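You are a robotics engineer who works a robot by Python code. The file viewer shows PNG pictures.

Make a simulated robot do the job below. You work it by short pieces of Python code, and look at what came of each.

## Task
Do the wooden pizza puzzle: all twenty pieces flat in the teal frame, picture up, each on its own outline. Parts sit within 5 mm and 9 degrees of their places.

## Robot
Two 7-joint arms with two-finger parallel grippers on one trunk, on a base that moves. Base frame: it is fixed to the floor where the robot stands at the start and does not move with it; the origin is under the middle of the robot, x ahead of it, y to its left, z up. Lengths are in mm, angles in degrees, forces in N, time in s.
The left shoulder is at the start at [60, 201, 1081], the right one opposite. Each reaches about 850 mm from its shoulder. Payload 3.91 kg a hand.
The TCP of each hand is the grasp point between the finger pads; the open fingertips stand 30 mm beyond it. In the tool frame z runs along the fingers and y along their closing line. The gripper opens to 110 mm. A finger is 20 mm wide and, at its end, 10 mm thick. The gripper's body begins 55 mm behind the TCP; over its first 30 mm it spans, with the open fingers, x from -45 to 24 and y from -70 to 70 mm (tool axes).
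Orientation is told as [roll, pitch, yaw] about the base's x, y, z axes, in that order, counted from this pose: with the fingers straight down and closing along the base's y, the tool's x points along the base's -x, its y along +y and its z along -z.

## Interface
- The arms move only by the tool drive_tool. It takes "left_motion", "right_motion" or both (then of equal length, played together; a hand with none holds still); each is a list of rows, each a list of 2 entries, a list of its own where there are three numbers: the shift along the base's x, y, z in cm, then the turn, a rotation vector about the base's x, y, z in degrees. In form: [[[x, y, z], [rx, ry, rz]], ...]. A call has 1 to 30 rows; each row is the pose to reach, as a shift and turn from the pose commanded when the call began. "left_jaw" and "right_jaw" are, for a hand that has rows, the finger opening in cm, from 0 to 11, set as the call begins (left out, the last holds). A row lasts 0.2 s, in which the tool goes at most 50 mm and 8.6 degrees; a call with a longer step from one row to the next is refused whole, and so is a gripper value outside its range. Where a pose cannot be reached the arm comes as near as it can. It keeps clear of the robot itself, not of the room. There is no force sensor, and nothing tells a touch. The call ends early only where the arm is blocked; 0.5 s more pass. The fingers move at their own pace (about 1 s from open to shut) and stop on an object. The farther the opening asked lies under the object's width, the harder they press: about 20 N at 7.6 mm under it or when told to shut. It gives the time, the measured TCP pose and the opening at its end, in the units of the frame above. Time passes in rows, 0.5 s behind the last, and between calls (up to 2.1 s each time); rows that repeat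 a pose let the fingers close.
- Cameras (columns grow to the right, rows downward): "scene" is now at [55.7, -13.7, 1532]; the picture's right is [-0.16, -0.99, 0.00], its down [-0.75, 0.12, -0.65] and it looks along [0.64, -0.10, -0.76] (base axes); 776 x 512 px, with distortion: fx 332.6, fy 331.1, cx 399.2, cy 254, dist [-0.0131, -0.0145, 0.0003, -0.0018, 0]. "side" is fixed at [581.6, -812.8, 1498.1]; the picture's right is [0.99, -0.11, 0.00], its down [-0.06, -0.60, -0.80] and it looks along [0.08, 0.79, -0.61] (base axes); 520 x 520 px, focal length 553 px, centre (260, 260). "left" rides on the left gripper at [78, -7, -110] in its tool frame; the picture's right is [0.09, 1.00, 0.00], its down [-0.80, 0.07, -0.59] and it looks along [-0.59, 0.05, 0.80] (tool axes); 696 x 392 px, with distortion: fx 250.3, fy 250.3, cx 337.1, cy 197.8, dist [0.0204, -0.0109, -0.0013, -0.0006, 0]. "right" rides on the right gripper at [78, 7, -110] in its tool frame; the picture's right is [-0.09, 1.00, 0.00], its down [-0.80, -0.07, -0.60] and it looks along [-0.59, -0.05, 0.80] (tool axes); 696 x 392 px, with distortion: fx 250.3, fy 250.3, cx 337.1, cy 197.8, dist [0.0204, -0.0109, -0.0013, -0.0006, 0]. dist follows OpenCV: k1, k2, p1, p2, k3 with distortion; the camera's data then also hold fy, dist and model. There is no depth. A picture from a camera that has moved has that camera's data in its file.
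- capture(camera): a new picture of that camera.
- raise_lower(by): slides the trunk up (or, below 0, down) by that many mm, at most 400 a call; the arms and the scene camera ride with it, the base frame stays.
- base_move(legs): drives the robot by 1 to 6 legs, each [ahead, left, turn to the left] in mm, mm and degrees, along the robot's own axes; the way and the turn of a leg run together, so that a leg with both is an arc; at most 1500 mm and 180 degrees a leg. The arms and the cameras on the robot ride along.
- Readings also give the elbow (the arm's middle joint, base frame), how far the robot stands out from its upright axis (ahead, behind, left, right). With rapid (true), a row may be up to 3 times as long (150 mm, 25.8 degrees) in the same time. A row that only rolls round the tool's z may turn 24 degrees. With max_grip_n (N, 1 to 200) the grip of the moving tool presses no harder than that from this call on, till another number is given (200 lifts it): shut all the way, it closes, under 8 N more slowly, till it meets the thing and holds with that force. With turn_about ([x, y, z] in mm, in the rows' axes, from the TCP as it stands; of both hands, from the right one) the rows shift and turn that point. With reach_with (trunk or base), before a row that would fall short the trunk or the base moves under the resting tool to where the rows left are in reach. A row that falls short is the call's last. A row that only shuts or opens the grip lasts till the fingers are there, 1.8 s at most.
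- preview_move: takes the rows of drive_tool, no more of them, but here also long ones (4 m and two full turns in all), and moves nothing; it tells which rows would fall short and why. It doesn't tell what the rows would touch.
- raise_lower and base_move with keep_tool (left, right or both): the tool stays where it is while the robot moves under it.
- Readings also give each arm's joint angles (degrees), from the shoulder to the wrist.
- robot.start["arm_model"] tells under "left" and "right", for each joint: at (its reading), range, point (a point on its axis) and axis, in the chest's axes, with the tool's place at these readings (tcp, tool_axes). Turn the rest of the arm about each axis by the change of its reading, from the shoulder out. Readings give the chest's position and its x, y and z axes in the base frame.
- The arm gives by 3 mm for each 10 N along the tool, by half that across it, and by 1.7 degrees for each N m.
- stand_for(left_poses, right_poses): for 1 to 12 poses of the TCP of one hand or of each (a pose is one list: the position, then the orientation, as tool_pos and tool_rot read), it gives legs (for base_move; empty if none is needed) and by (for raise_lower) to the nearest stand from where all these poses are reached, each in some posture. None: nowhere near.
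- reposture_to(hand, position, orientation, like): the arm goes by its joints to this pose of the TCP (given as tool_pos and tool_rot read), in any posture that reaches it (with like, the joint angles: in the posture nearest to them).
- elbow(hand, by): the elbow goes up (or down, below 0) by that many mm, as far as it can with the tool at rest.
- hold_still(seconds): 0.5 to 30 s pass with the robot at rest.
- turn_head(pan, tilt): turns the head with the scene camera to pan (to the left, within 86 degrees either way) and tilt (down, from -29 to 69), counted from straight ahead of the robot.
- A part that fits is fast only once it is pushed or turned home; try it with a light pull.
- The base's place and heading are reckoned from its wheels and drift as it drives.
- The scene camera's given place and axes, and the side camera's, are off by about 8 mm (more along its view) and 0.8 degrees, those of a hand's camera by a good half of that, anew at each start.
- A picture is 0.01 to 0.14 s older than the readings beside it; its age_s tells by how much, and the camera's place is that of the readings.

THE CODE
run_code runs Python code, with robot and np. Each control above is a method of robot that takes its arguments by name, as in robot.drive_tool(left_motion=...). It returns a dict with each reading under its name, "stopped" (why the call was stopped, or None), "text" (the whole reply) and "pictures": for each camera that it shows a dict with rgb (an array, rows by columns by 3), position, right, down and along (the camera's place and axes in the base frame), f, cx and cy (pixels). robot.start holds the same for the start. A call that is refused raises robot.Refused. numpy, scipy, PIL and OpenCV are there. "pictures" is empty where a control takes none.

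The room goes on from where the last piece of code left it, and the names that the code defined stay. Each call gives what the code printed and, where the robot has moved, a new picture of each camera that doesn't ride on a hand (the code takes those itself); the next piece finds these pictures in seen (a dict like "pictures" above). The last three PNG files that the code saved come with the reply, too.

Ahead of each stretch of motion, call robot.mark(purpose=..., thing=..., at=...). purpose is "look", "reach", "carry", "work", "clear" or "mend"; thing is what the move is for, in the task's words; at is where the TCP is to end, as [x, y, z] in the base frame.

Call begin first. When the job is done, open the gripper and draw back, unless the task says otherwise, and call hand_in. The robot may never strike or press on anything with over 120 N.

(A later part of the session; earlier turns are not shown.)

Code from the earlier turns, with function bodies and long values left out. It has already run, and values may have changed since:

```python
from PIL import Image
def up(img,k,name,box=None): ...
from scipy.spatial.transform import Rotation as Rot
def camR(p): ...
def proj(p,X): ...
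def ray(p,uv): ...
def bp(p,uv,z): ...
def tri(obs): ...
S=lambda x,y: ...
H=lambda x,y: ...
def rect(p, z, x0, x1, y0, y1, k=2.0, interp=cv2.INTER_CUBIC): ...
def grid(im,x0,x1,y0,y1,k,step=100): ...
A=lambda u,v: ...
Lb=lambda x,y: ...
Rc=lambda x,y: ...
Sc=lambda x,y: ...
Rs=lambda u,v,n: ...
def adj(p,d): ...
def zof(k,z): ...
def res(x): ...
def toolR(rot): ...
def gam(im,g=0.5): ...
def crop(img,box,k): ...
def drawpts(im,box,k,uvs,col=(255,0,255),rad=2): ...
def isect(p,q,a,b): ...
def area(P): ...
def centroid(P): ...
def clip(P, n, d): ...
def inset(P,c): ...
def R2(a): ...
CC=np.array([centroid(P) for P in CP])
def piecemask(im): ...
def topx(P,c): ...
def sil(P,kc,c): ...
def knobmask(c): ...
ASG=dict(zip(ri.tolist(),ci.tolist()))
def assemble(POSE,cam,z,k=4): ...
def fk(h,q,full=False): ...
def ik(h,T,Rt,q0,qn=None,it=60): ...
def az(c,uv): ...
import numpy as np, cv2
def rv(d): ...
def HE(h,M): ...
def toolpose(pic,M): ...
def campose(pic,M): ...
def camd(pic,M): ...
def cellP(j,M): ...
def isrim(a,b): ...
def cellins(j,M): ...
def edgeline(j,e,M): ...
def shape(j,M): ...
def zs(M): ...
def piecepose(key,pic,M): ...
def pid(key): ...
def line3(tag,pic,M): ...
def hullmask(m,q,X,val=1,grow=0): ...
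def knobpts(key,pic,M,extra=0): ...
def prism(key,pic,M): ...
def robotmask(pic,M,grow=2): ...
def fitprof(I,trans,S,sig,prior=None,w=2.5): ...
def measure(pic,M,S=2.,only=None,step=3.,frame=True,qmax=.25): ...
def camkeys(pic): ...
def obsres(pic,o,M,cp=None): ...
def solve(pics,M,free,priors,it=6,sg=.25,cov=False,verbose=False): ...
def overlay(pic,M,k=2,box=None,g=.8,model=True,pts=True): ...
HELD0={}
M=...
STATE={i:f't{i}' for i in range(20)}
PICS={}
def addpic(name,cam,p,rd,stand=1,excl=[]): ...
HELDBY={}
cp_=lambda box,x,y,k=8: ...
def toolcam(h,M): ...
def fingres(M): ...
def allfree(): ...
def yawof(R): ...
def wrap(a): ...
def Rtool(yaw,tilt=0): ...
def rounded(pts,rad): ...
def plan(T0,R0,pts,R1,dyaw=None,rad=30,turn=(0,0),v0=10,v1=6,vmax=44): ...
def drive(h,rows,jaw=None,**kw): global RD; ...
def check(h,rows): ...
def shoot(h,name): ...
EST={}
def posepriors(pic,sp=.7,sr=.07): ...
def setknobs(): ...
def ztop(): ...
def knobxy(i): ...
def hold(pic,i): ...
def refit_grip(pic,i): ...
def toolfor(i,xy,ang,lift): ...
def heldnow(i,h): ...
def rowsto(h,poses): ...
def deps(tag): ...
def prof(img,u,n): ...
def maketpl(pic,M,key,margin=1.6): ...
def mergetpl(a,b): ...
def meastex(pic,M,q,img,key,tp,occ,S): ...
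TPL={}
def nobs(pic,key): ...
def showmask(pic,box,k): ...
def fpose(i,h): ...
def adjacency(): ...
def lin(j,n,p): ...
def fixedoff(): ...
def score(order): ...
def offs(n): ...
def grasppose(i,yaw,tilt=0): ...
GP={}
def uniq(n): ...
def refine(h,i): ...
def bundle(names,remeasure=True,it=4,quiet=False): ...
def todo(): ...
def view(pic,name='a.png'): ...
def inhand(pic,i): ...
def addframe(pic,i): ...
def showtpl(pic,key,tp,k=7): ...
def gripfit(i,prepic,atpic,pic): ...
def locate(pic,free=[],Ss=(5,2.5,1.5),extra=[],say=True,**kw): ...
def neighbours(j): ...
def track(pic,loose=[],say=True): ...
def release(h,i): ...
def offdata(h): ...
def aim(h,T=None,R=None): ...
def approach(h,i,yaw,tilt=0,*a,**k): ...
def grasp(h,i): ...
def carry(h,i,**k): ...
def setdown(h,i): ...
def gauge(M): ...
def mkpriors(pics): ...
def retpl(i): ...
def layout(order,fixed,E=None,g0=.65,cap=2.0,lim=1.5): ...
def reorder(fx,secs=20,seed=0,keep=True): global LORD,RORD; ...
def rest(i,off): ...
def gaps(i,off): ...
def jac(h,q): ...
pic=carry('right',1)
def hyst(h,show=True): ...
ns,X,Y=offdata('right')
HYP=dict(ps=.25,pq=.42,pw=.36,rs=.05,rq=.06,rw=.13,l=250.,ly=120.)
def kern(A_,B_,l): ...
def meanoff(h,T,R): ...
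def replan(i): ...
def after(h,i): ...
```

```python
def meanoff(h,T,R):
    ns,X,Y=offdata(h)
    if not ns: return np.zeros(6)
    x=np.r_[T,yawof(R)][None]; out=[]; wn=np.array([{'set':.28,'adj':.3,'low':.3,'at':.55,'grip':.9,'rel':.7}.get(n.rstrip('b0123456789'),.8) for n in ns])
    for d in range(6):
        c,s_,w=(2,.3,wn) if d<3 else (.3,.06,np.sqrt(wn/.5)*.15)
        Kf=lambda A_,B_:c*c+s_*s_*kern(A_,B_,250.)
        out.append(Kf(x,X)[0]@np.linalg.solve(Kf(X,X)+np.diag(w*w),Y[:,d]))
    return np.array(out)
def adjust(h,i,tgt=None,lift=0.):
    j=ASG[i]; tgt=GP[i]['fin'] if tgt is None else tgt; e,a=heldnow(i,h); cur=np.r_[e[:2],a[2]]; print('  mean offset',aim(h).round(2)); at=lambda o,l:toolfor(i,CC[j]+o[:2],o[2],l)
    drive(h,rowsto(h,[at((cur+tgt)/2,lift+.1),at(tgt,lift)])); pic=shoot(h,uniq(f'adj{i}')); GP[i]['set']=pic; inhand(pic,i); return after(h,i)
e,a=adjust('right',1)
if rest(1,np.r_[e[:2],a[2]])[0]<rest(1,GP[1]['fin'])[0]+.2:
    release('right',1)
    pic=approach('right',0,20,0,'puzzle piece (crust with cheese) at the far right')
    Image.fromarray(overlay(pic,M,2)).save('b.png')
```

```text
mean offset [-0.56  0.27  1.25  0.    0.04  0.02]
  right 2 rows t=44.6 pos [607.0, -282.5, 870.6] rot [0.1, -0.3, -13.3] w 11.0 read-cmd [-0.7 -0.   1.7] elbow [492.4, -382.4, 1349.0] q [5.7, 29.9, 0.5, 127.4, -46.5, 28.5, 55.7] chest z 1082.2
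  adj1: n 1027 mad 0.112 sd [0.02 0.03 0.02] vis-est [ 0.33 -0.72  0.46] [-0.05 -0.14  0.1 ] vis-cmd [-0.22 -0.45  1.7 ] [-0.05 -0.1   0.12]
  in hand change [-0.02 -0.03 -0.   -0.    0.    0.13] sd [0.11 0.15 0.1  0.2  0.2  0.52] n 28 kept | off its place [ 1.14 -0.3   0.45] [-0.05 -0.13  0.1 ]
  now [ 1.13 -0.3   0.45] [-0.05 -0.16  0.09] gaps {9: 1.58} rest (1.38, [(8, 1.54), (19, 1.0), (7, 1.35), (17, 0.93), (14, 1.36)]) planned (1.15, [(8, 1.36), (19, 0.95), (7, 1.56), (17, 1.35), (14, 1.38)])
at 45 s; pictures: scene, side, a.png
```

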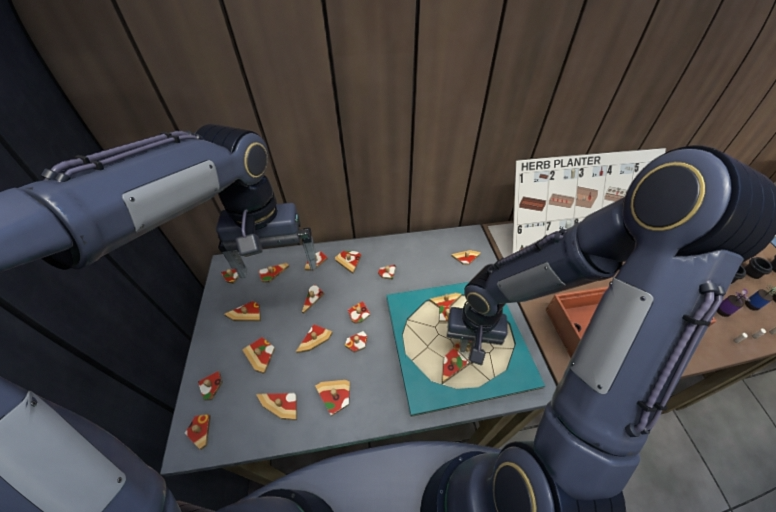

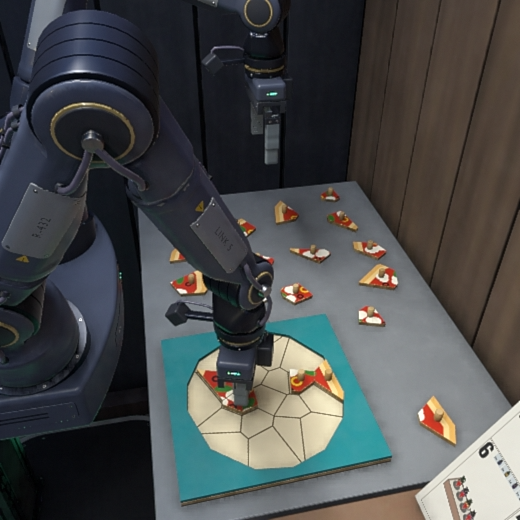

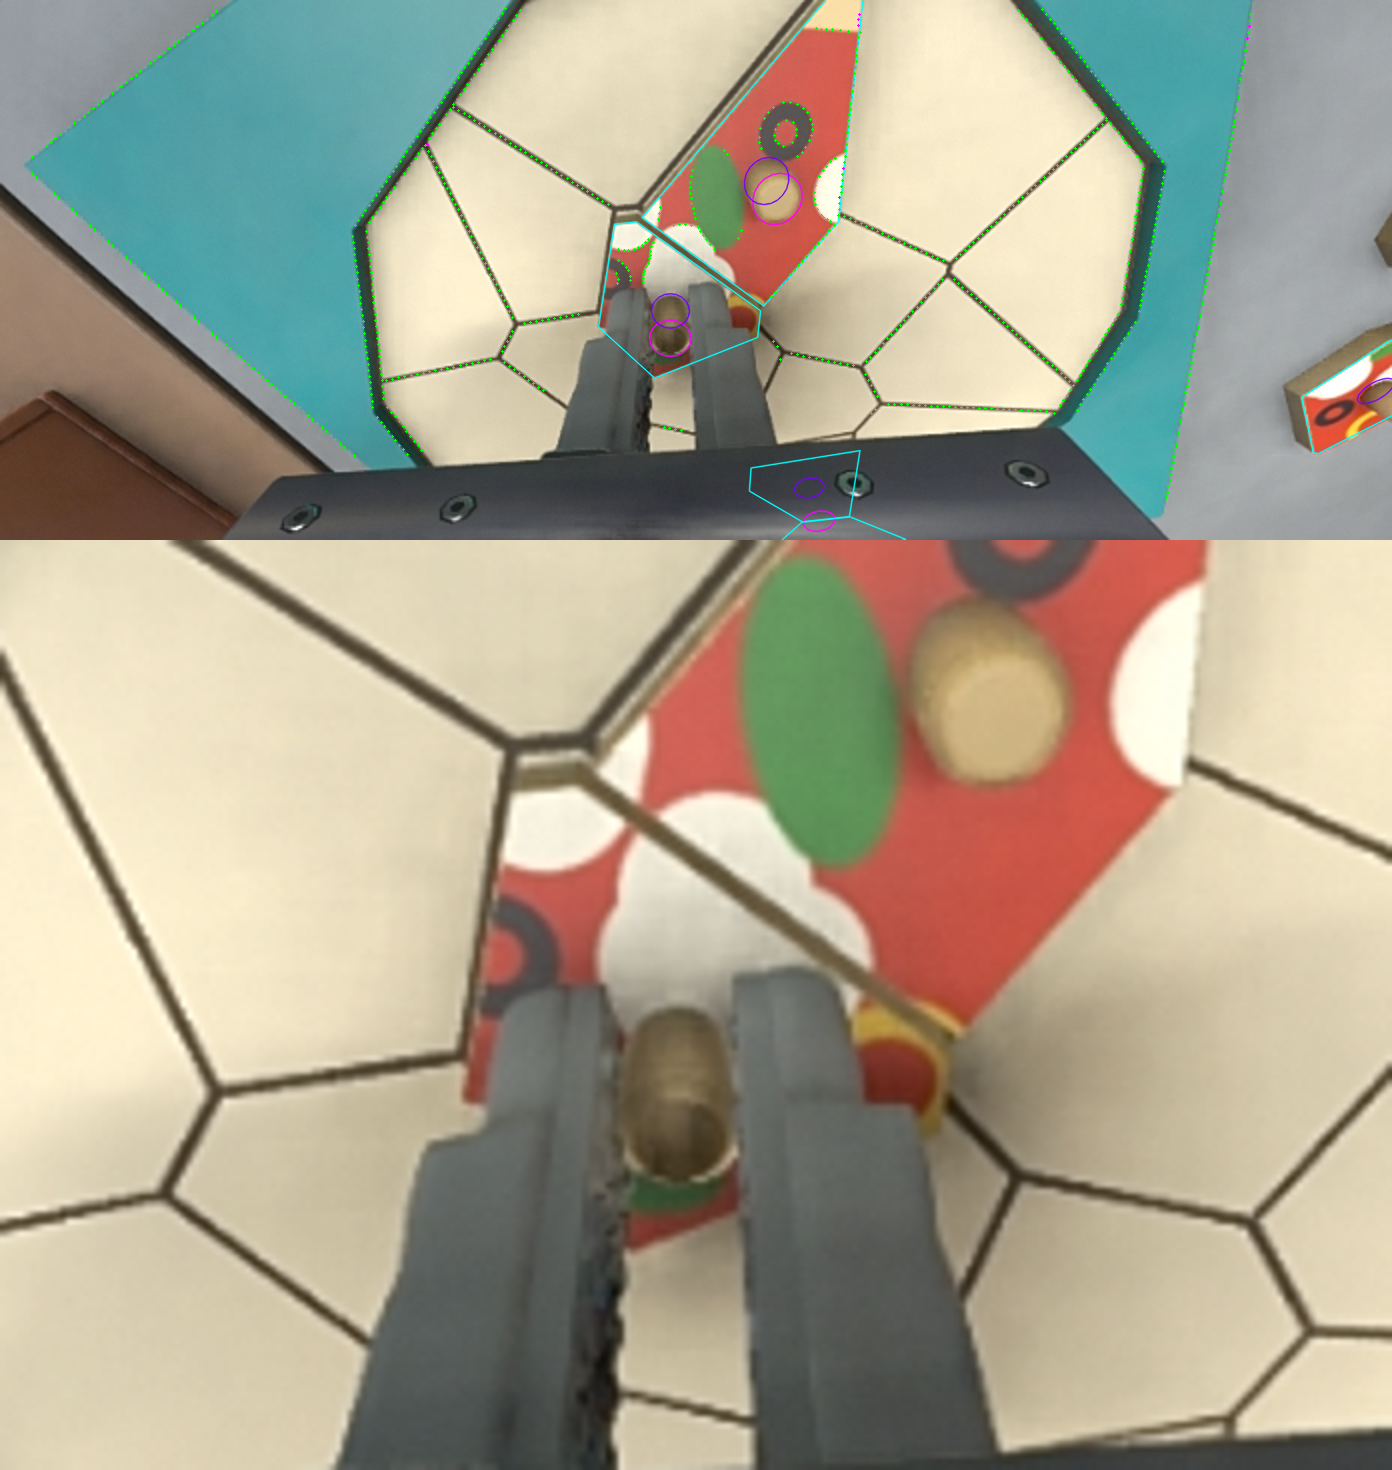

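```python
fx=fixedoff(); off=np.r_[e[:2],a[2]]
c0=reorder({**fx,18:GP[1]['fin']},25,keep=False); c1=reorder({**fx,18:off},25,keep=False); c2=reorder({**fx,18:np.array([.3,.3,0])},20,keep=False)
```

```text
cost 1.146 [6] [2, 0, 8, 10, 5, 11, 3, 4, 12, 19, 7, 15, 16, 17, 14] [(8, 1.36), (19, 0.95), (7, 1.56), (17, 1.35), (14, 1.38)]
  cost 1.375 [6] [2, 0, 8, 10, 5, 11, 3, 4, 12, 19, 7, 15, 16, 17, 14] [(8, 1.54), (19, 1.0), (7, 1.35), (17, 0.93), (14, 1.36)]
  cost 1.218 [6] [2, 0, 8, 10, 5, 11, 3, 4, 12, 19, 7, 15, 16, 17, 14] [(8, 1.18), (19, 0.98), (7, 1.4), (17, 1.35), (14, 1.39)]
at 45 s; pictures: none, as the robot has not moved
```

```python
def adjust(h,i,tgt=None,lift=0.,extra=0.):
    """small slide, counted from the seen pose; extra makes up for the joints' sticking"""
    j=ASG[i]; tgt=(GP[i]['fin'] if tgt is None else tgt).copy(); EST[h]=toolpose(GP[i]['set'],M); e,a=heldnow(i,h); cur=np.r_[e[:2],a[2]]; at=lambda o,l:toolfor(i,CC[j]+o[:2],o[2],l)
    d=tgt[:2]-cur[:2]; tgt[:2]+=extra*d/np.linalg.norm(d)
    drive(h,rowsto(h,[at((cur+tgt)/2,(e[2]+lift)/2),at(tgt,lift)])); pic=shoot(h,uniq(f'adj{i}')); GP[i]['set']=pic; inhand(pic,i); return after(h,i)
e,a=adjust('right',1)
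if rest(1,np.r_[e[:2],a[2]])[0]<rest(1,GP[1]['fin'])[0]+.16:
    release('right',1)
    pic=approach('right',0,20,0,'puzzle piece (crust with cheese) at the far right')
    Image.fromarray(overlay(pic,M,2)).save('b.png')
```

```text
right 2 rows t=45.4 pos [607.9, -281.5, 869.4] rot [0.0, -0.3, -13.3] w 11.0 read-cmd [0.5 0.2 1. ] elbow [493.9, -380.3, 1350.2] q [5.4, 30.2, 0.4, 127.4, -46.6, 28.3, 56.1] chest z 1082.2
  adj1b: n 1022 mad 0.108 sd [0.02 0.03 0.02] vis-est [ 0.15  0.52 -0.35] [-0.07 -0.12  0.08] vis-cmd [-0.09  0.07  1.35] [-0.11 -0.23  0.2 ]
  in hand change [-0.01 -0.    0.   -0.    0.    0.1 ] sd [0.11 0.15 0.1  0.2  0.2  0.52] n 28 kept | off its place [ 0.94  0.93 -0.35] [-0.06 -0.12  0.08]
  now [ 0.94  0.92 -0.36] [-0.06 -0.14  0.08] gaps {9: 0.49} rest (1.39, [(8, 1.43), (19, 0.74), (17, 1.45), (14, 1.35)]) planned (1.14, [(8, 1.36), (19, 0.96), (7, 1.56), (17, 1.35), (14, 1.38)])
at 45 s; pictures: scene, side, a.png
```

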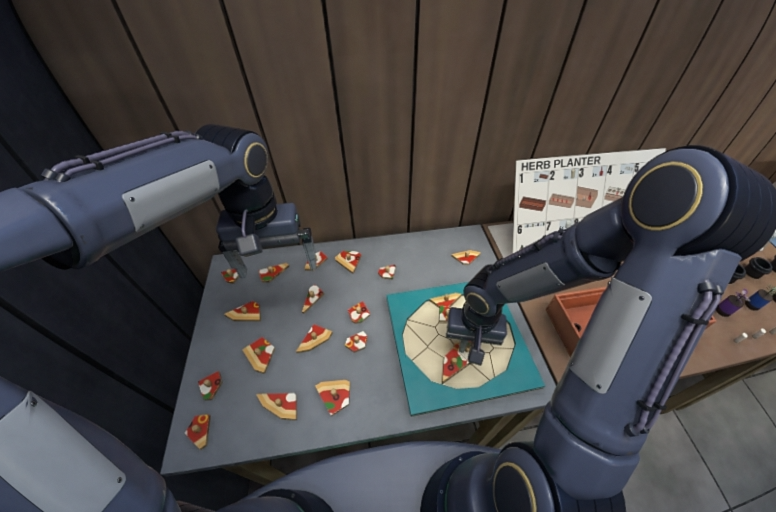

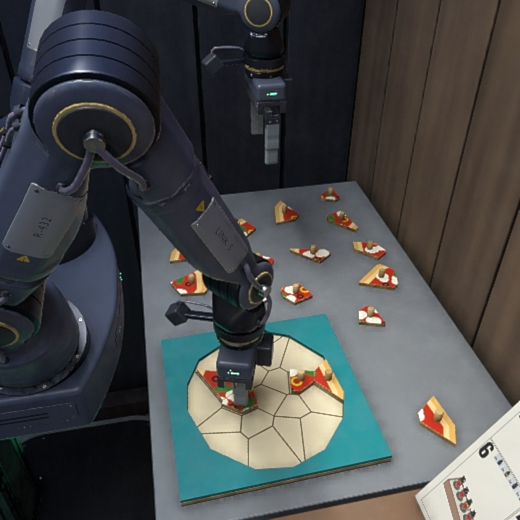

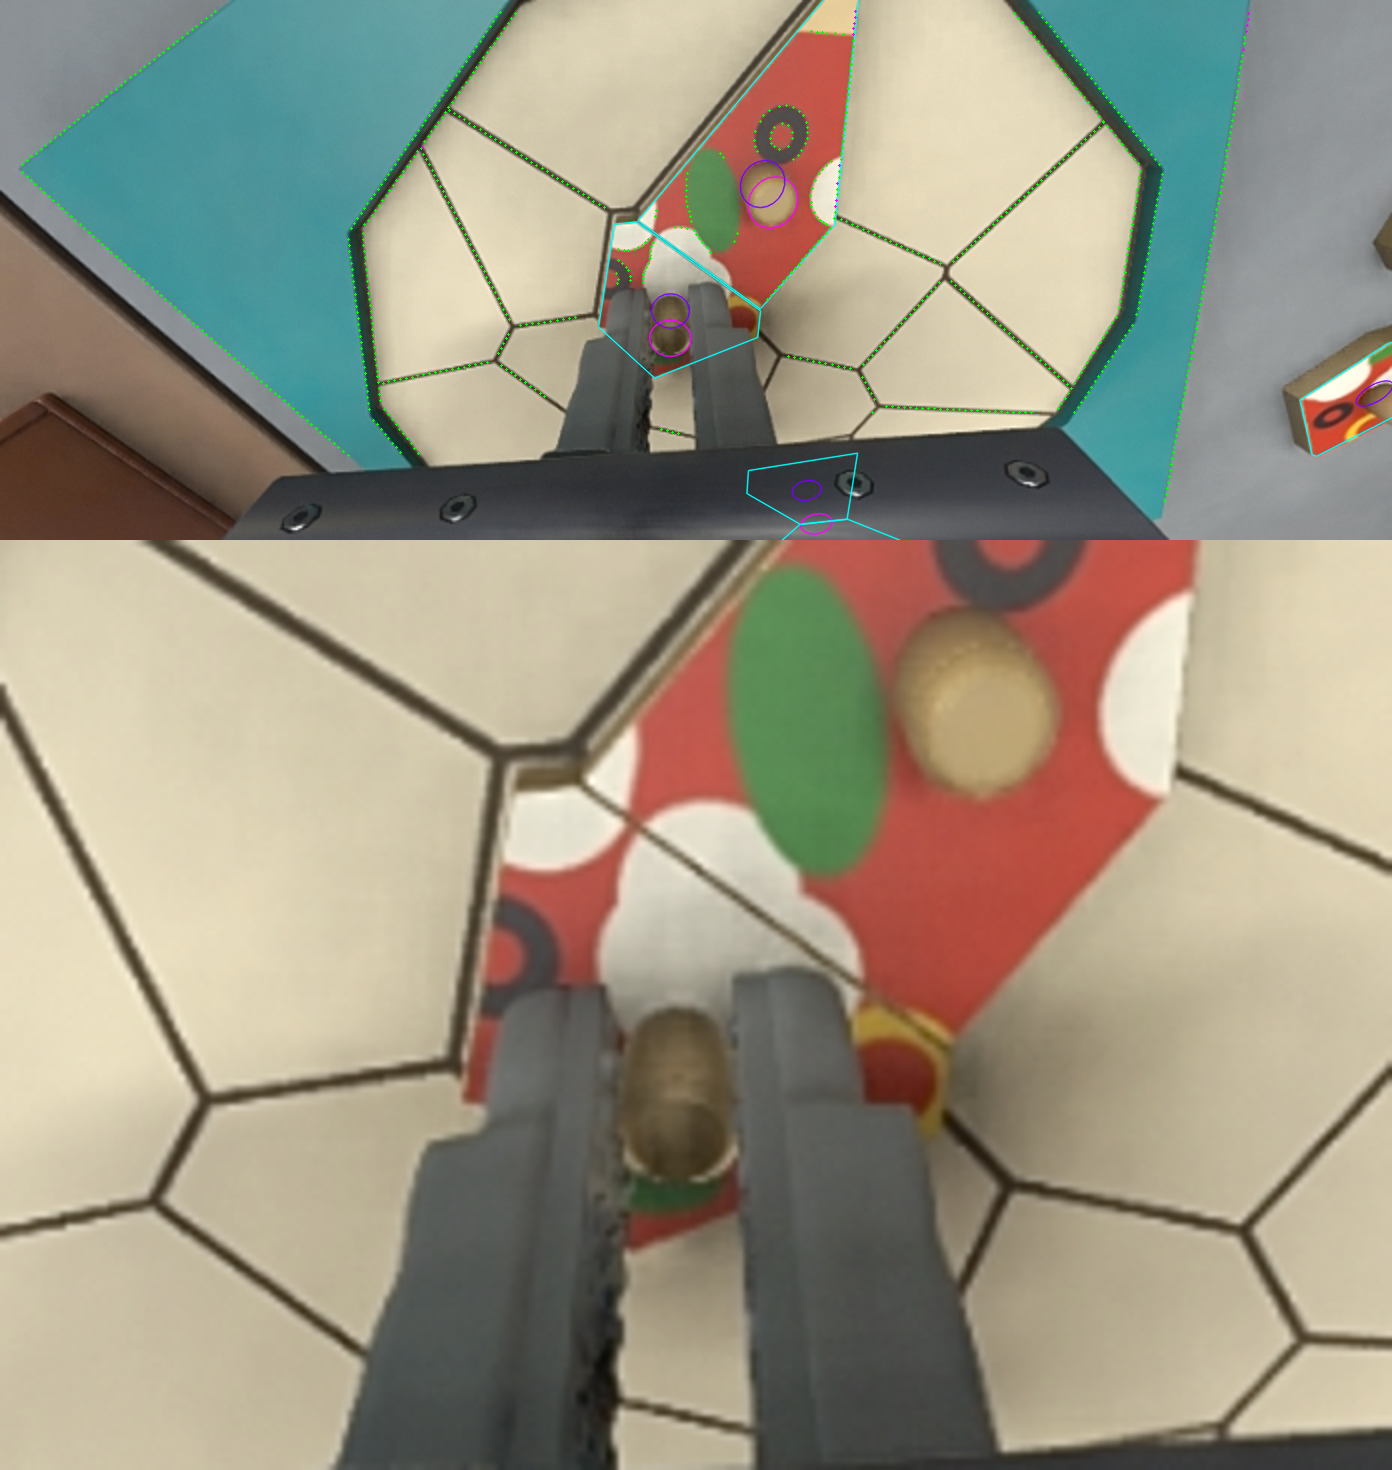

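```python
release('right',1)
pic=approach('right',0,20,0,'puzzle piece (crust with cheese) at the far right')
Image.fromarray(overlay(pic,M,2)).save('b.png')
print(fixedoff())
LORD=[2,0,8,7,19,10,11,12,15,16,3,5,17,14,4]; reorder(fixedoff(),40,1); o1=list(LORD)
LORD=[2,0,8,7,10,19,11,12,15,16,3,5,17,14,4]; reorder(fixedoff(),40,2)
```

```text
right 1 rows t=46.1 pos [607.7, -281.6, 869.1] rot [0.0, -0.2, -13.3] w 23.8 read-cmd [0.3 0.1 0.7] elbow [493.9, -380.3, 1350.2] q [5.4, 30.2, 0.4, 127.4, -46.6, 28.3, 56.0] chest z 1082.2
  rel1: n 941 mad 0.107 sd [0.03 0.03 0.02] vis-est [-0.23 -0.08 -0.32] [0.02 0.04 0.01] vis-cmd [-0.34 -0.02  1.03] [-0.09 -0.21  0.21]
  released: off [ 0.59  1.02 -0.02] shift [-0.35  0.1  -0.1 ] sd [0.07 0.08 0.22] n 50
  right 11 rows t=49.5 pos [890.4, -344.1, 888.7] rot [0.2, 0.0, 19.9] w 23.8 read-cmd [ 0.5 -0.1  2.2] elbow [602.3, -393.8, 1215.7] q [17.1, 59.0, 15.4, 55.6, -35.9, 67.2, -9.4] chest z 1080.6
  pre0: n 235 mad 0.134 sd [0.18 0.2  0.24] vis-est [0.82 0.68 1.12] [ 0.18 -0.03 -0.12] vis-cmd [0.35 0.82 2.29] [ 0.16 -0.   -0.07]
  piece 0 moved in model [ 0.09  0.02 -0.03] n 59 mad 0.21
{18: array([ 0.57939939,  1.02071853, -0.03519557]), 9: array([ 0.97766818,  0.2741089 , -0.07233363]), 13: array([ 1.70968224,  0.23463429, -0.41061535]), 1: array([ 0.59612777,  0.02154484, -0.228682  ])}
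  cost 1.416 [6] [0, 2, 5, 10, 11, 8, 3, 12, 19, 7, 15, 16, 17, 4, 14] [(8, 1.25), (19, 0.75), (7, 1.73), (17, 1.63), (4, 1.67), (14, 1.47)]
  cost 1.416 [6] [10, 2, 5, 0, 11, 12, 15, 19, 8, 3, 16, 7, 17, 4, 14] [(19, 0.75), (8, 1.25), (7, 1.73), (17, 1.63), (4, 1.67), (14, 1.47)]
at 49 s; pictures: scene, side, b.png
```

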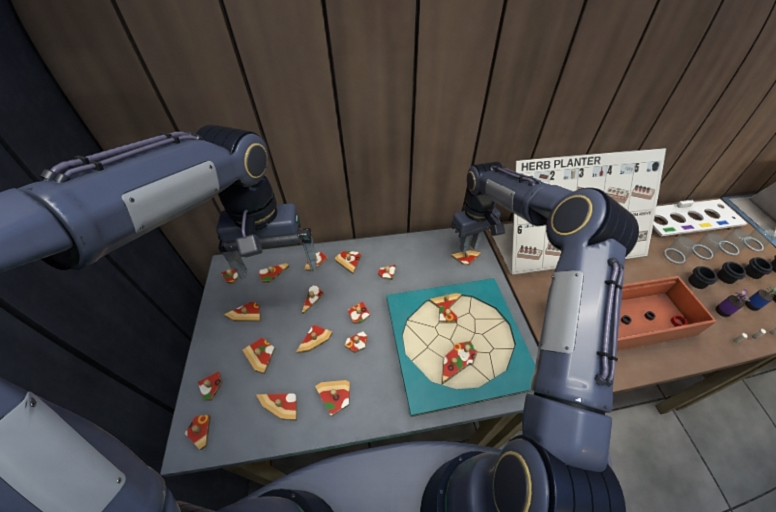

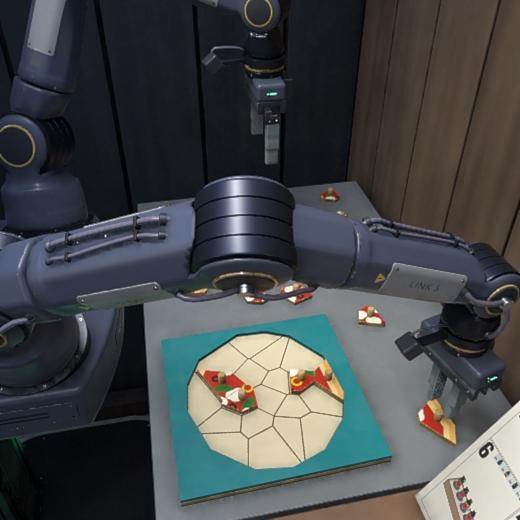

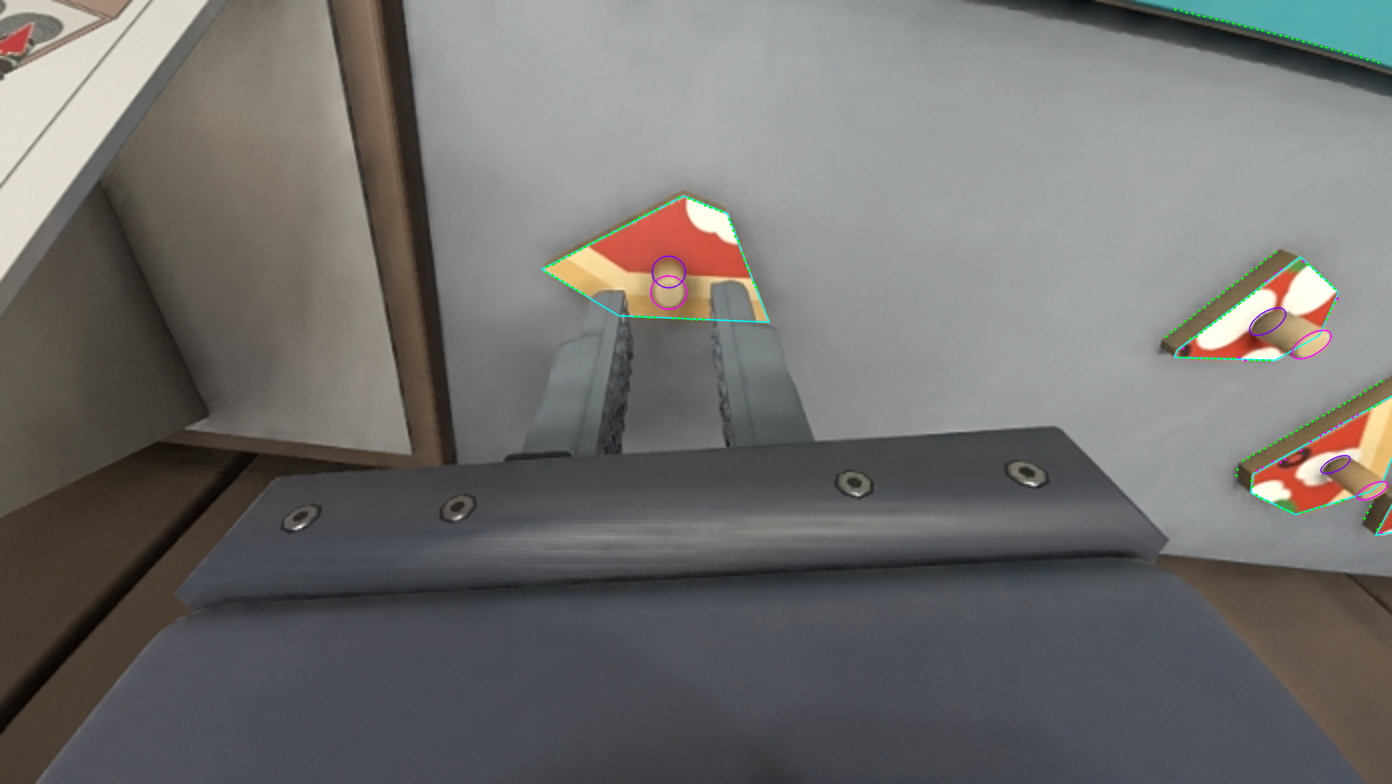

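```python
grasp('right',0); refine('right',0)
pic=carry('right',0); addframe(pic,0); track(pic); view(pic)
```

```text
right 3 rows t=50.4 pos [890.0, -344.9, 860.9] rot [0.2, 0.0, 19.9] w 23.8 read-cmd [ 0.1 -0.9  1.4] elbow [610.7, -397.8, 1200.1] q [17.7, 61.5, 14.6, 55.6, -36.3, 64.4, -9.3] chest z 1080.6
  at0: n 211 mad 0.156 sd [0.12 0.15 0.19] vis-est [0.49 0.08 0.73] [ 0.21 -0.   -0.13] vis-cmd [0.06 0.28 1.96] [ 0.23  0.03 -0.09]
  knob in tool [ 0.51 -0.01 23.73] n 86 good 69
  right 1 rows t=51.4 pos [888.2, -343.2, 860.6] rot [0.2, 0.1, 19.9] w 10.8 read-cmd [-1.7  0.8  1.1] elbow [611.1, -399.5, 1202.6] q [17.6, 61.5, 14.6, 55.5, -36.3, 64.5, -9.3] chest z 1080.6
  table pose change [-0.1  -0.01  0.02] sd [0.14 0.13 0.09] z [819.37   7.82   9.28  14.95] ins [0.6  1.01] he [-7.14 -0.33  2.33 -0.28  0.02 -0.29]
  grip0: n 289 mad 0.200 sd [0.22 0.34 0.31] vis-est [-1.94 -1.23  0.97] [-0.03  0.27 -0.23] vis-cmd [-1.88 -0.95  2.93] [ 0.19  0.3  -0.32]
  held [-1.73 -0.71 35.16  0.23  0.01  0.15] change [ 1.9  -1.18 -0.96  0.23  0.01  0.15] sd [0.11 0.07 0.31 0.2  0.21 0.16] n 153
  template 169 49 knob in tool [ 0.23 -0.1  35.17]
  entry [ 0.77  0.67 -0.  ] final [-0.13 -0.35 -0.  ] play 2.0
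  right 21 rows t=56.1 pos [583.4, -354.4, 882.3] rot [0.4, 0.0, -115.3] w 10.8 read-cmd [-0.1  0.4  0.6] elbow [457.3, -376.9, 1374.9] q [-0.5, 22.7, -21.8, 130.5, -27.5, 23.4, 126.0] chest z 1081.0
  hov0: n 786 mad 0.133 sd [0.04 0.05 0.05] vis-est [-0.48  0.99 -0.04] [-0.1  -0.06  0.05] vis-cmd [-0.86  1.06  1.2 ] [-0.09 -0.06  0.08]
  in hand change [-0.23  0.23 -0.01  0.02  0.   -0.44] sd [0.12 0.14 0.1  0.2  0.2  0.25] n 27 SLIP | off its place [ 0.44  1.29 11.27] [-0.1  -0.04  0.49]
  grip0: n 290 mad 0.196 sd [0.22 0.34 0.31] vis-est [-1.93 -1.24  0.92] [-0.04  0.26 -0.23] vis-cmd [-1.87 -0.96  2.88] [ 0.19  0.29 -0.32]
  held [-1.71 -0.69 35.11  0.23  0.02  0.16] change [ 1.91 -1.18 -0.98  0.23  0.02  0.16] sd [0.11 0.07 0.31 0.2  0.21 0.16] n 153
  template 170 49 knob in tool [ 0.24 -0.11 35.12]
  hov0: n 787 mad 0.114 sd [0.04 0.05 0.05] vis-est [-0.47  0.97 -0.09] [-0.09 -0.05  0.06] vis-cmd [-0.85  1.03  1.15] [-0.07 -0.06  0.09]
  in hand change [-0.22  0.22 -0.01  0.02  0.   -0.43] sd [0.12 0.14 0.1  0.2  0.2  0.24] n 27 SLIP | off its place [ 0.46  1.3  11.27] [-0.08 -0.05  0.46]
at 56 s; pictures: scene, side, a.png
```

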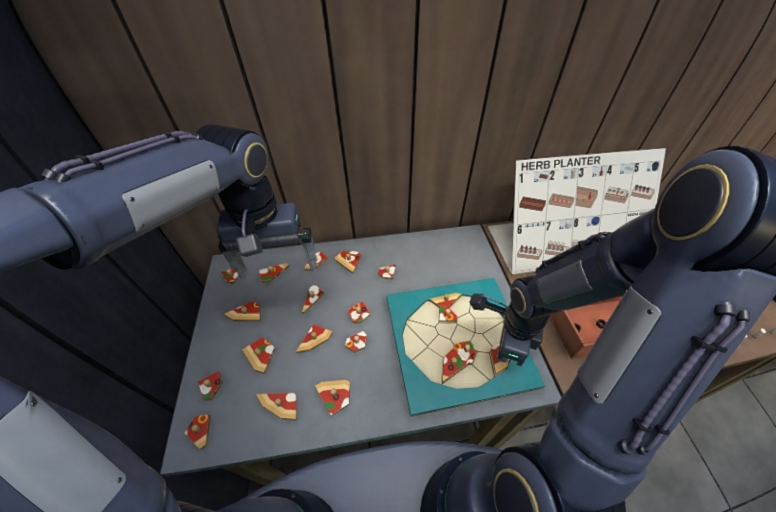

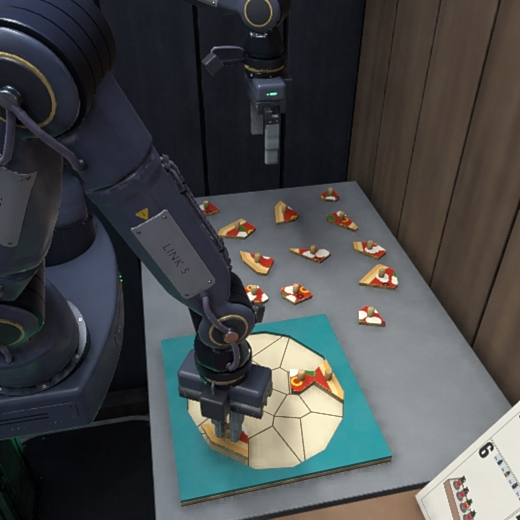

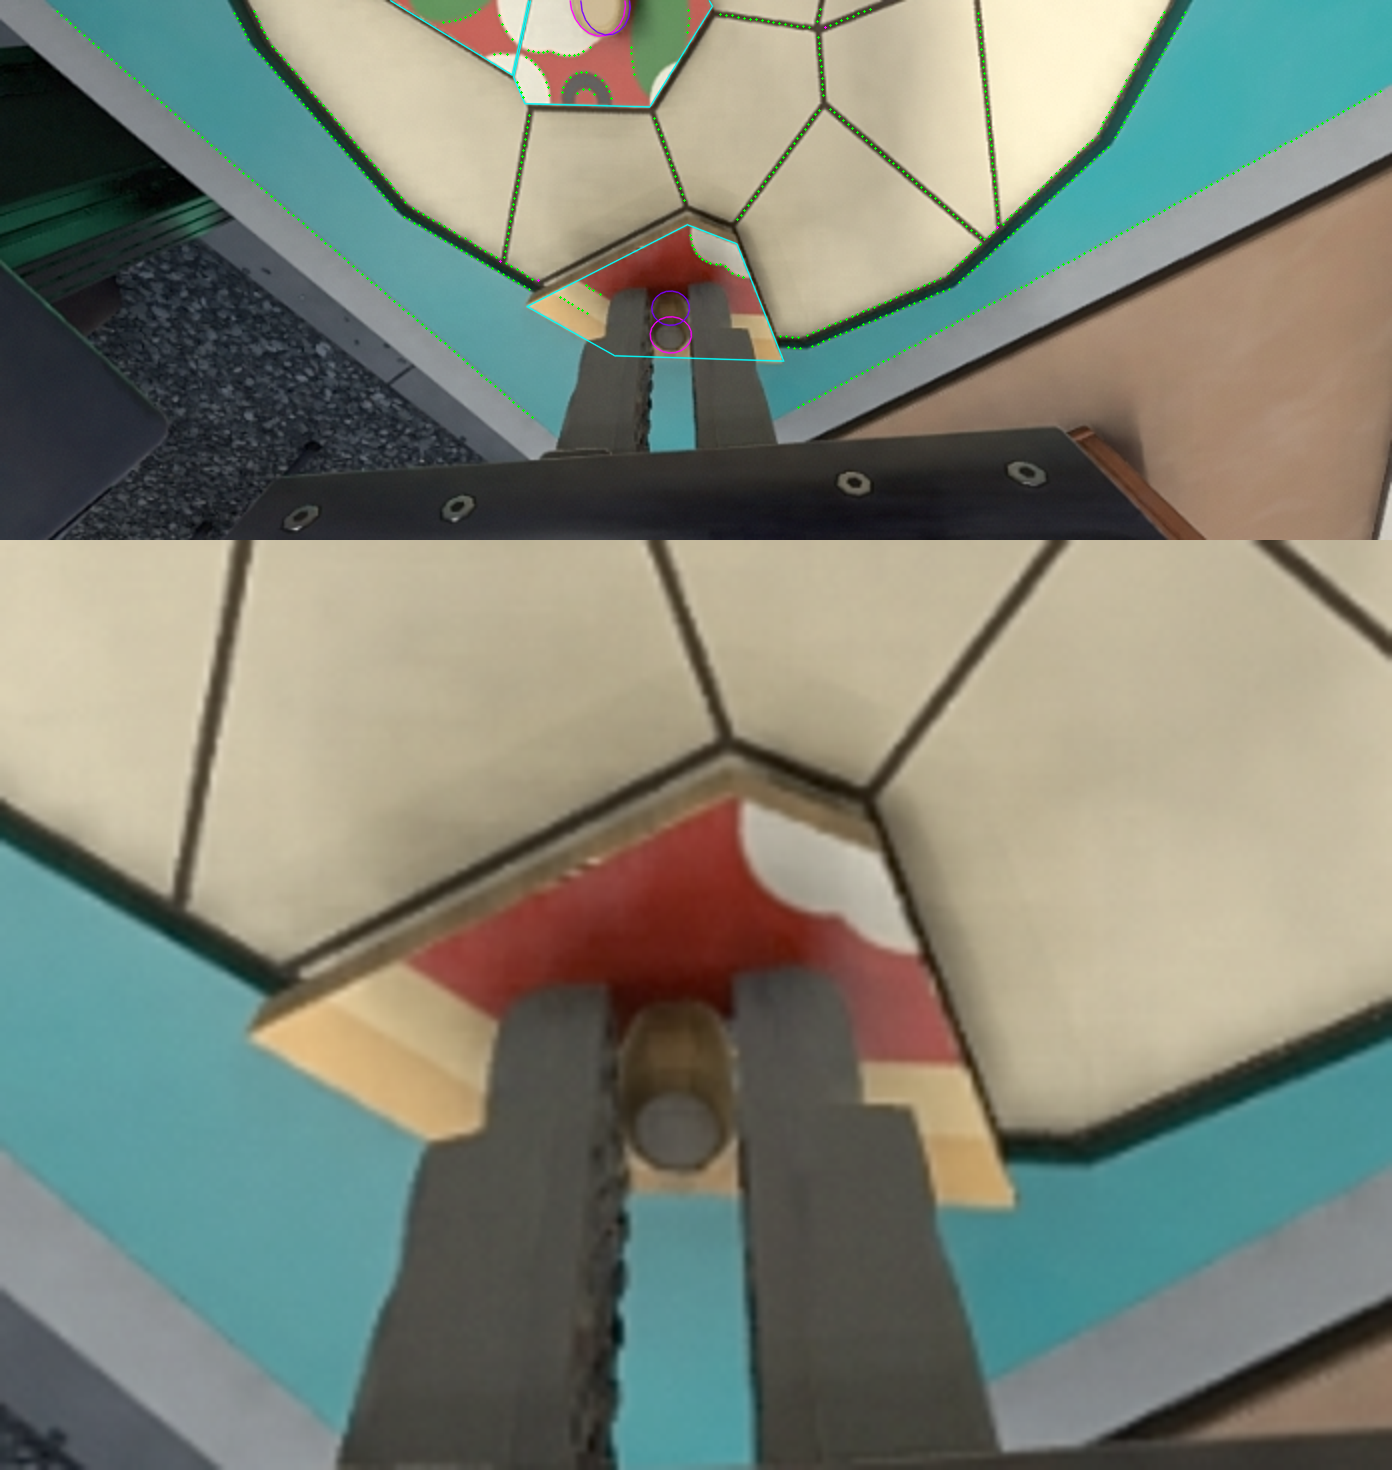

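```python
def setpose(pic,T,R): M['d_'+pic['name']]=np.r_[T-pic['T'],Rot.from_matrix(R@pic['R'].T).as_rotvec(degrees=True)]
def nearpose(pic,T0,R0,sp,sr):
    def f(M):
        T,R=toolpose(pic,M); return np.r_[(T-T0)/sp,Rot.from_matrix(R@R0.T).as_rotvec(degrees=True)/sr]
    return [(['d_'+pic['name']],f)]
def gripfit(i,prepic,atpic,pic):
    h=pic['cam']; tk=[k for k in atpic['keys'] if pid(k)==i][0]
    pic['tpl']={i:maketpl(atpic,M,tk,-1)}; TPL[i]=mergetpl(maketpl(atpic,M,tk),maketpl(prepic,M,tk,chroma=.04))
    Ta,Ra=toolpose(atpic,M); setpose(pic,Ta,Ra); Tp,Rp=piecepose(tk,atpic,M); key=f'h{i}'
    while key in M: key+='_x'
    HELD0[key]=Ra.T@Rp; M[key]=np.r_[(Tp-Ta)@Ra,0,0,0]; HELDBY[key]=h; STATE[i]=key; v=M[key].copy(); pic['keys']=[key if pid(k)==i else k for k in pic['keys']]
    M[key][1]-=(v[:3]+HELD0[key][:,:2]@M[f'k{i}'])[1]*.9
    def f(M):
        Tq,Rq=piecepose(key,pic,M); d=(Tq-Tp); return np.r_[d[2]/.1,d@Ra[:,0]/.3,d@Ra[:,1]/2,Rq[:2,2]/np.radians(.2),M[key][5]/1.]
    sd=locate(pic,[key],Ss=(3,1.5,1.5),extra=[([key,'d_'+pic['name']],f)]+nearpose(pic,Ta,Ra,.45,.25))
    TPL[i]=mergetpl(TPL[i],maketpl(pic,M,key)); p=M[key]
    print('  held',p.round(2),'change',(p-v).round(2),'sd',sd[key].round(2),'n',nobs(pic,key),'tpl',len(TPL[i]),'knob in tool',(p[:3]+(rv(p[3:6])@HELD0[key])[:,:2]@M[f'k{i}']).round(2)); return key
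g=GP[0]
for n in('pre','at','grip'): print(n,(g[n]['Tc']-g[n]['cmd'][0]).round(1),(g[n]['Tr']-g[n]['cmd'][0]).round(1),offs(g[n]['name'])[0].round(2))
gripfit(0,g['pre'],g['at'],g['grip']); inhand(g['hov'],0)
Image.fromarray(np.vstack([overlay(g[n],M,2,(0,0,696,290),g=.7) for n in('at','grip')])).save('a.png')
Image.fromarray(np.vstack([overlay(g[n],M,6,(235,95,445,195),g=.7) for n in('at','grip')])).save('b.png')
```

```text
pre [0.9 0.1 1.5] [ 0.5 -0.1  2.2] [0.35 0.7  2.19]
at [-1.1 -0.1  1.6] [ 0.1 -0.9  1.4] [0.03 0.17 1.87]
grip [-1.4  0.3  1.3] [-1.7  0.8  1.1] [-1.87 -0.96  2.88]
  grip0: n 281 mad 0.100 sd [0.16 0.23 0.22] vis-est [ 0.09  0.42 -0.28] [0.01 0.1  0.02] vis-cmd [0.15 0.69 1.68] [ 0.24  0.13 -0.07]
  held [-1.31 -0.66 33.94  0.04 -0.06  0.09] change [ 0.1  -0.05 -0.2   0.04 -0.06  0.09] sd [0.08 0.07 0.22 0.19 0.21 0.15] n 152 tpl 50 knob in tool [ 0.64 -0.07 33.94]
  hov0: n 788 mad 0.112 sd [0.04 0.05 0.05] vis-est [-0.48  0.98 -0.08] [-0.09 -0.06  0.06] vis-cmd [-0.86  1.05  1.15] [-0.07 -0.06  0.09]
  in hand change [-0.    0.   -0.    0.    0.   -0.08] sd [0.12 0.14 0.1  0.2  0.2  0.24] n 28 kept | off its place [ 0.55  1.95 12.44] [ 0.03 -0.24 -0.04]
at 56 s; pictures: a.png, b.png
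```

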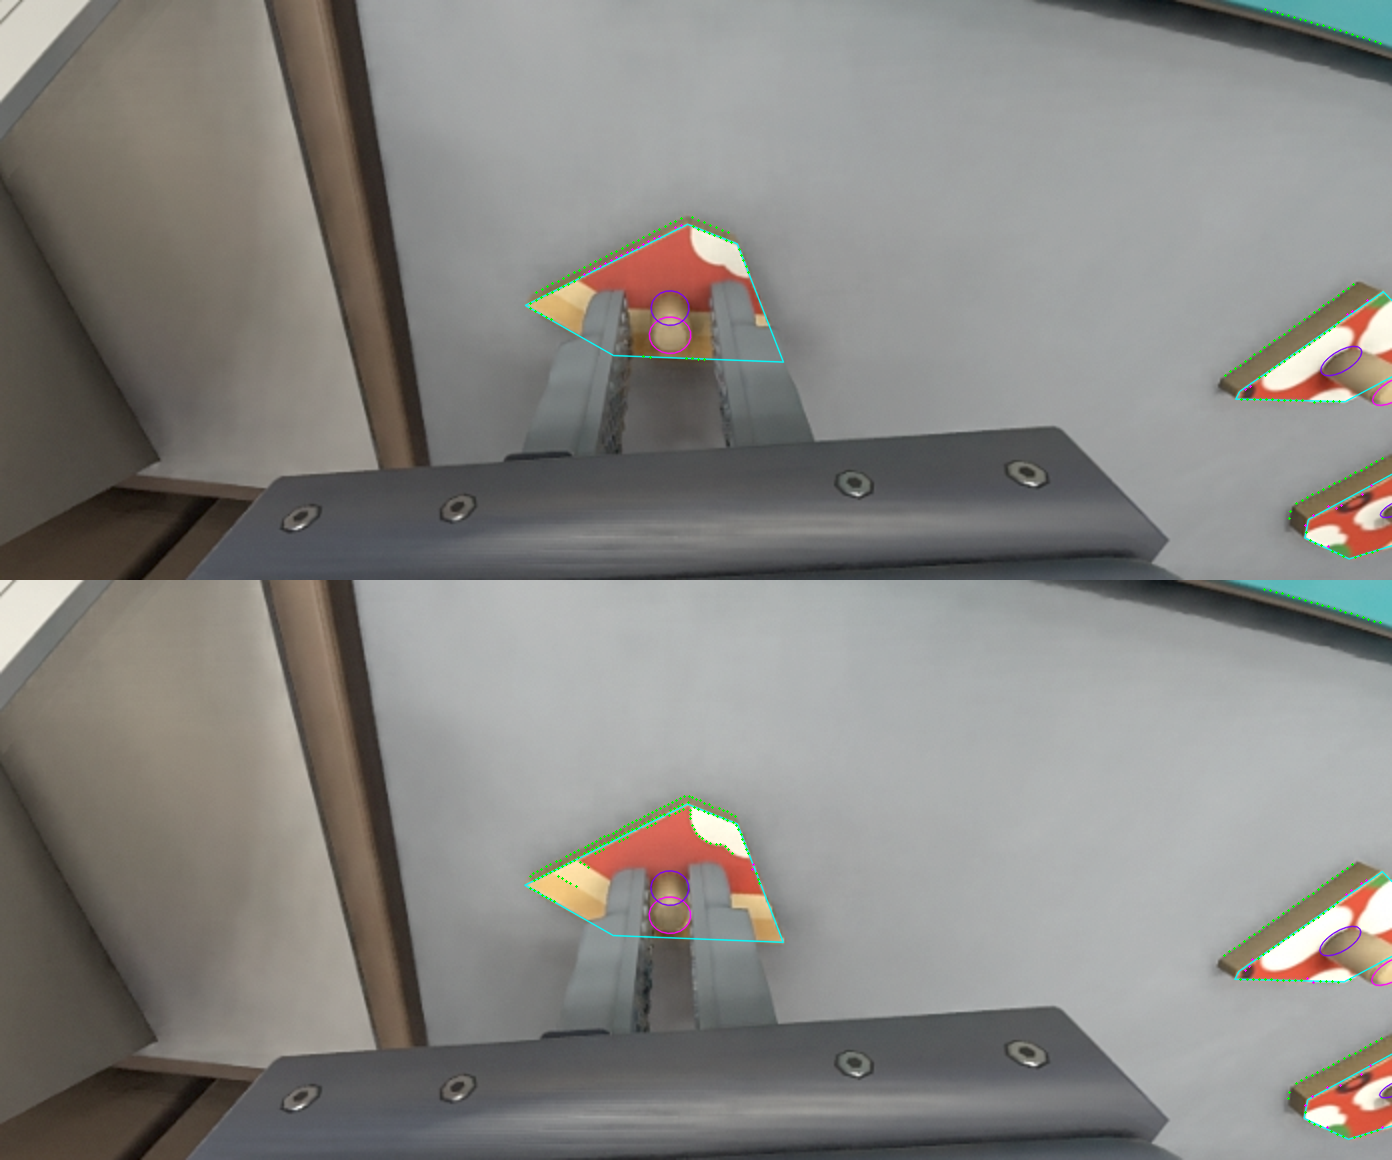

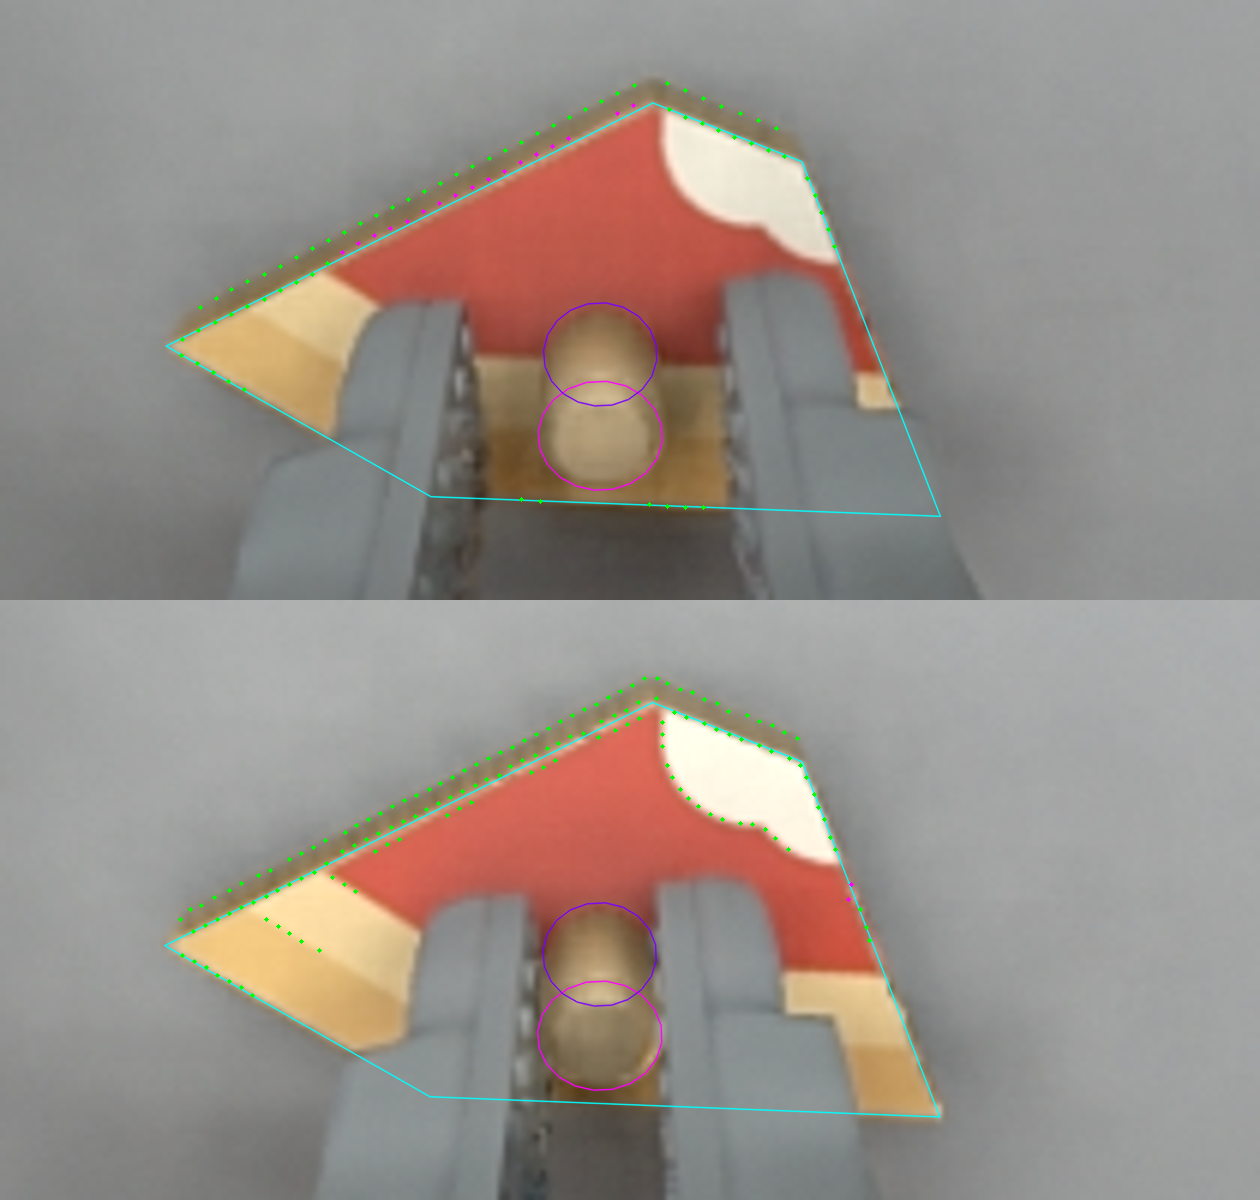

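```python
replan(0); setdown('right',0); e,a=after('right',0)
```

```text
entry [ 0.77  0.67 -0.  ] final [-0.16 -0.34 -0.  ] play 2.0
  mean offset [-0.4   0.14  1.22 -0.01  0.01  0.03]
  right 5 rows t=58.0 pos [581.6, -355.5, 871.6] rot [0.4, 0.0, -115.2] w 10.8 read-cmd [-0.8  0.7  2.5] elbow [467.7, -377.5, 1369.7] q [0.5, 25.0, -22.3, 130.6, -27.8, 20.6, 125.7] chest z 1081.0
  set0: n 794 mad 0.123 sd [0.04 0.04 0.05] vis-est [-0.84 -0.18  0.86] [ 0.04 -0.25  0.01] vis-cmd [-1.24 -0.04  2.08] [ 0.03 -0.24  0.05]
  in hand change [ 0.01  0.   -0.   -0.   -0.   -0.05] sd [0.12 0.14 0.1  0.2  0.2  0.24] n 28 kept | off its place [-0.85 -0.49  0.76] [ 0.04 -0.25  0.01]
  wanted [-0.16 -0.34 -0.  ] gaps {-1: 0.04}
  now [-0.85 -0.49  0.75] [ 0.04 -0.26  0.02] gaps {-1: 0.03} rest (1.37, [(19, 0.75), (8, 1.22), (14, 1.47)]) planned (1.39, [(19, 0.75), (8, 1.23), (14, 1.47)])
at 58 s; pictures: scene, side, a.png
```

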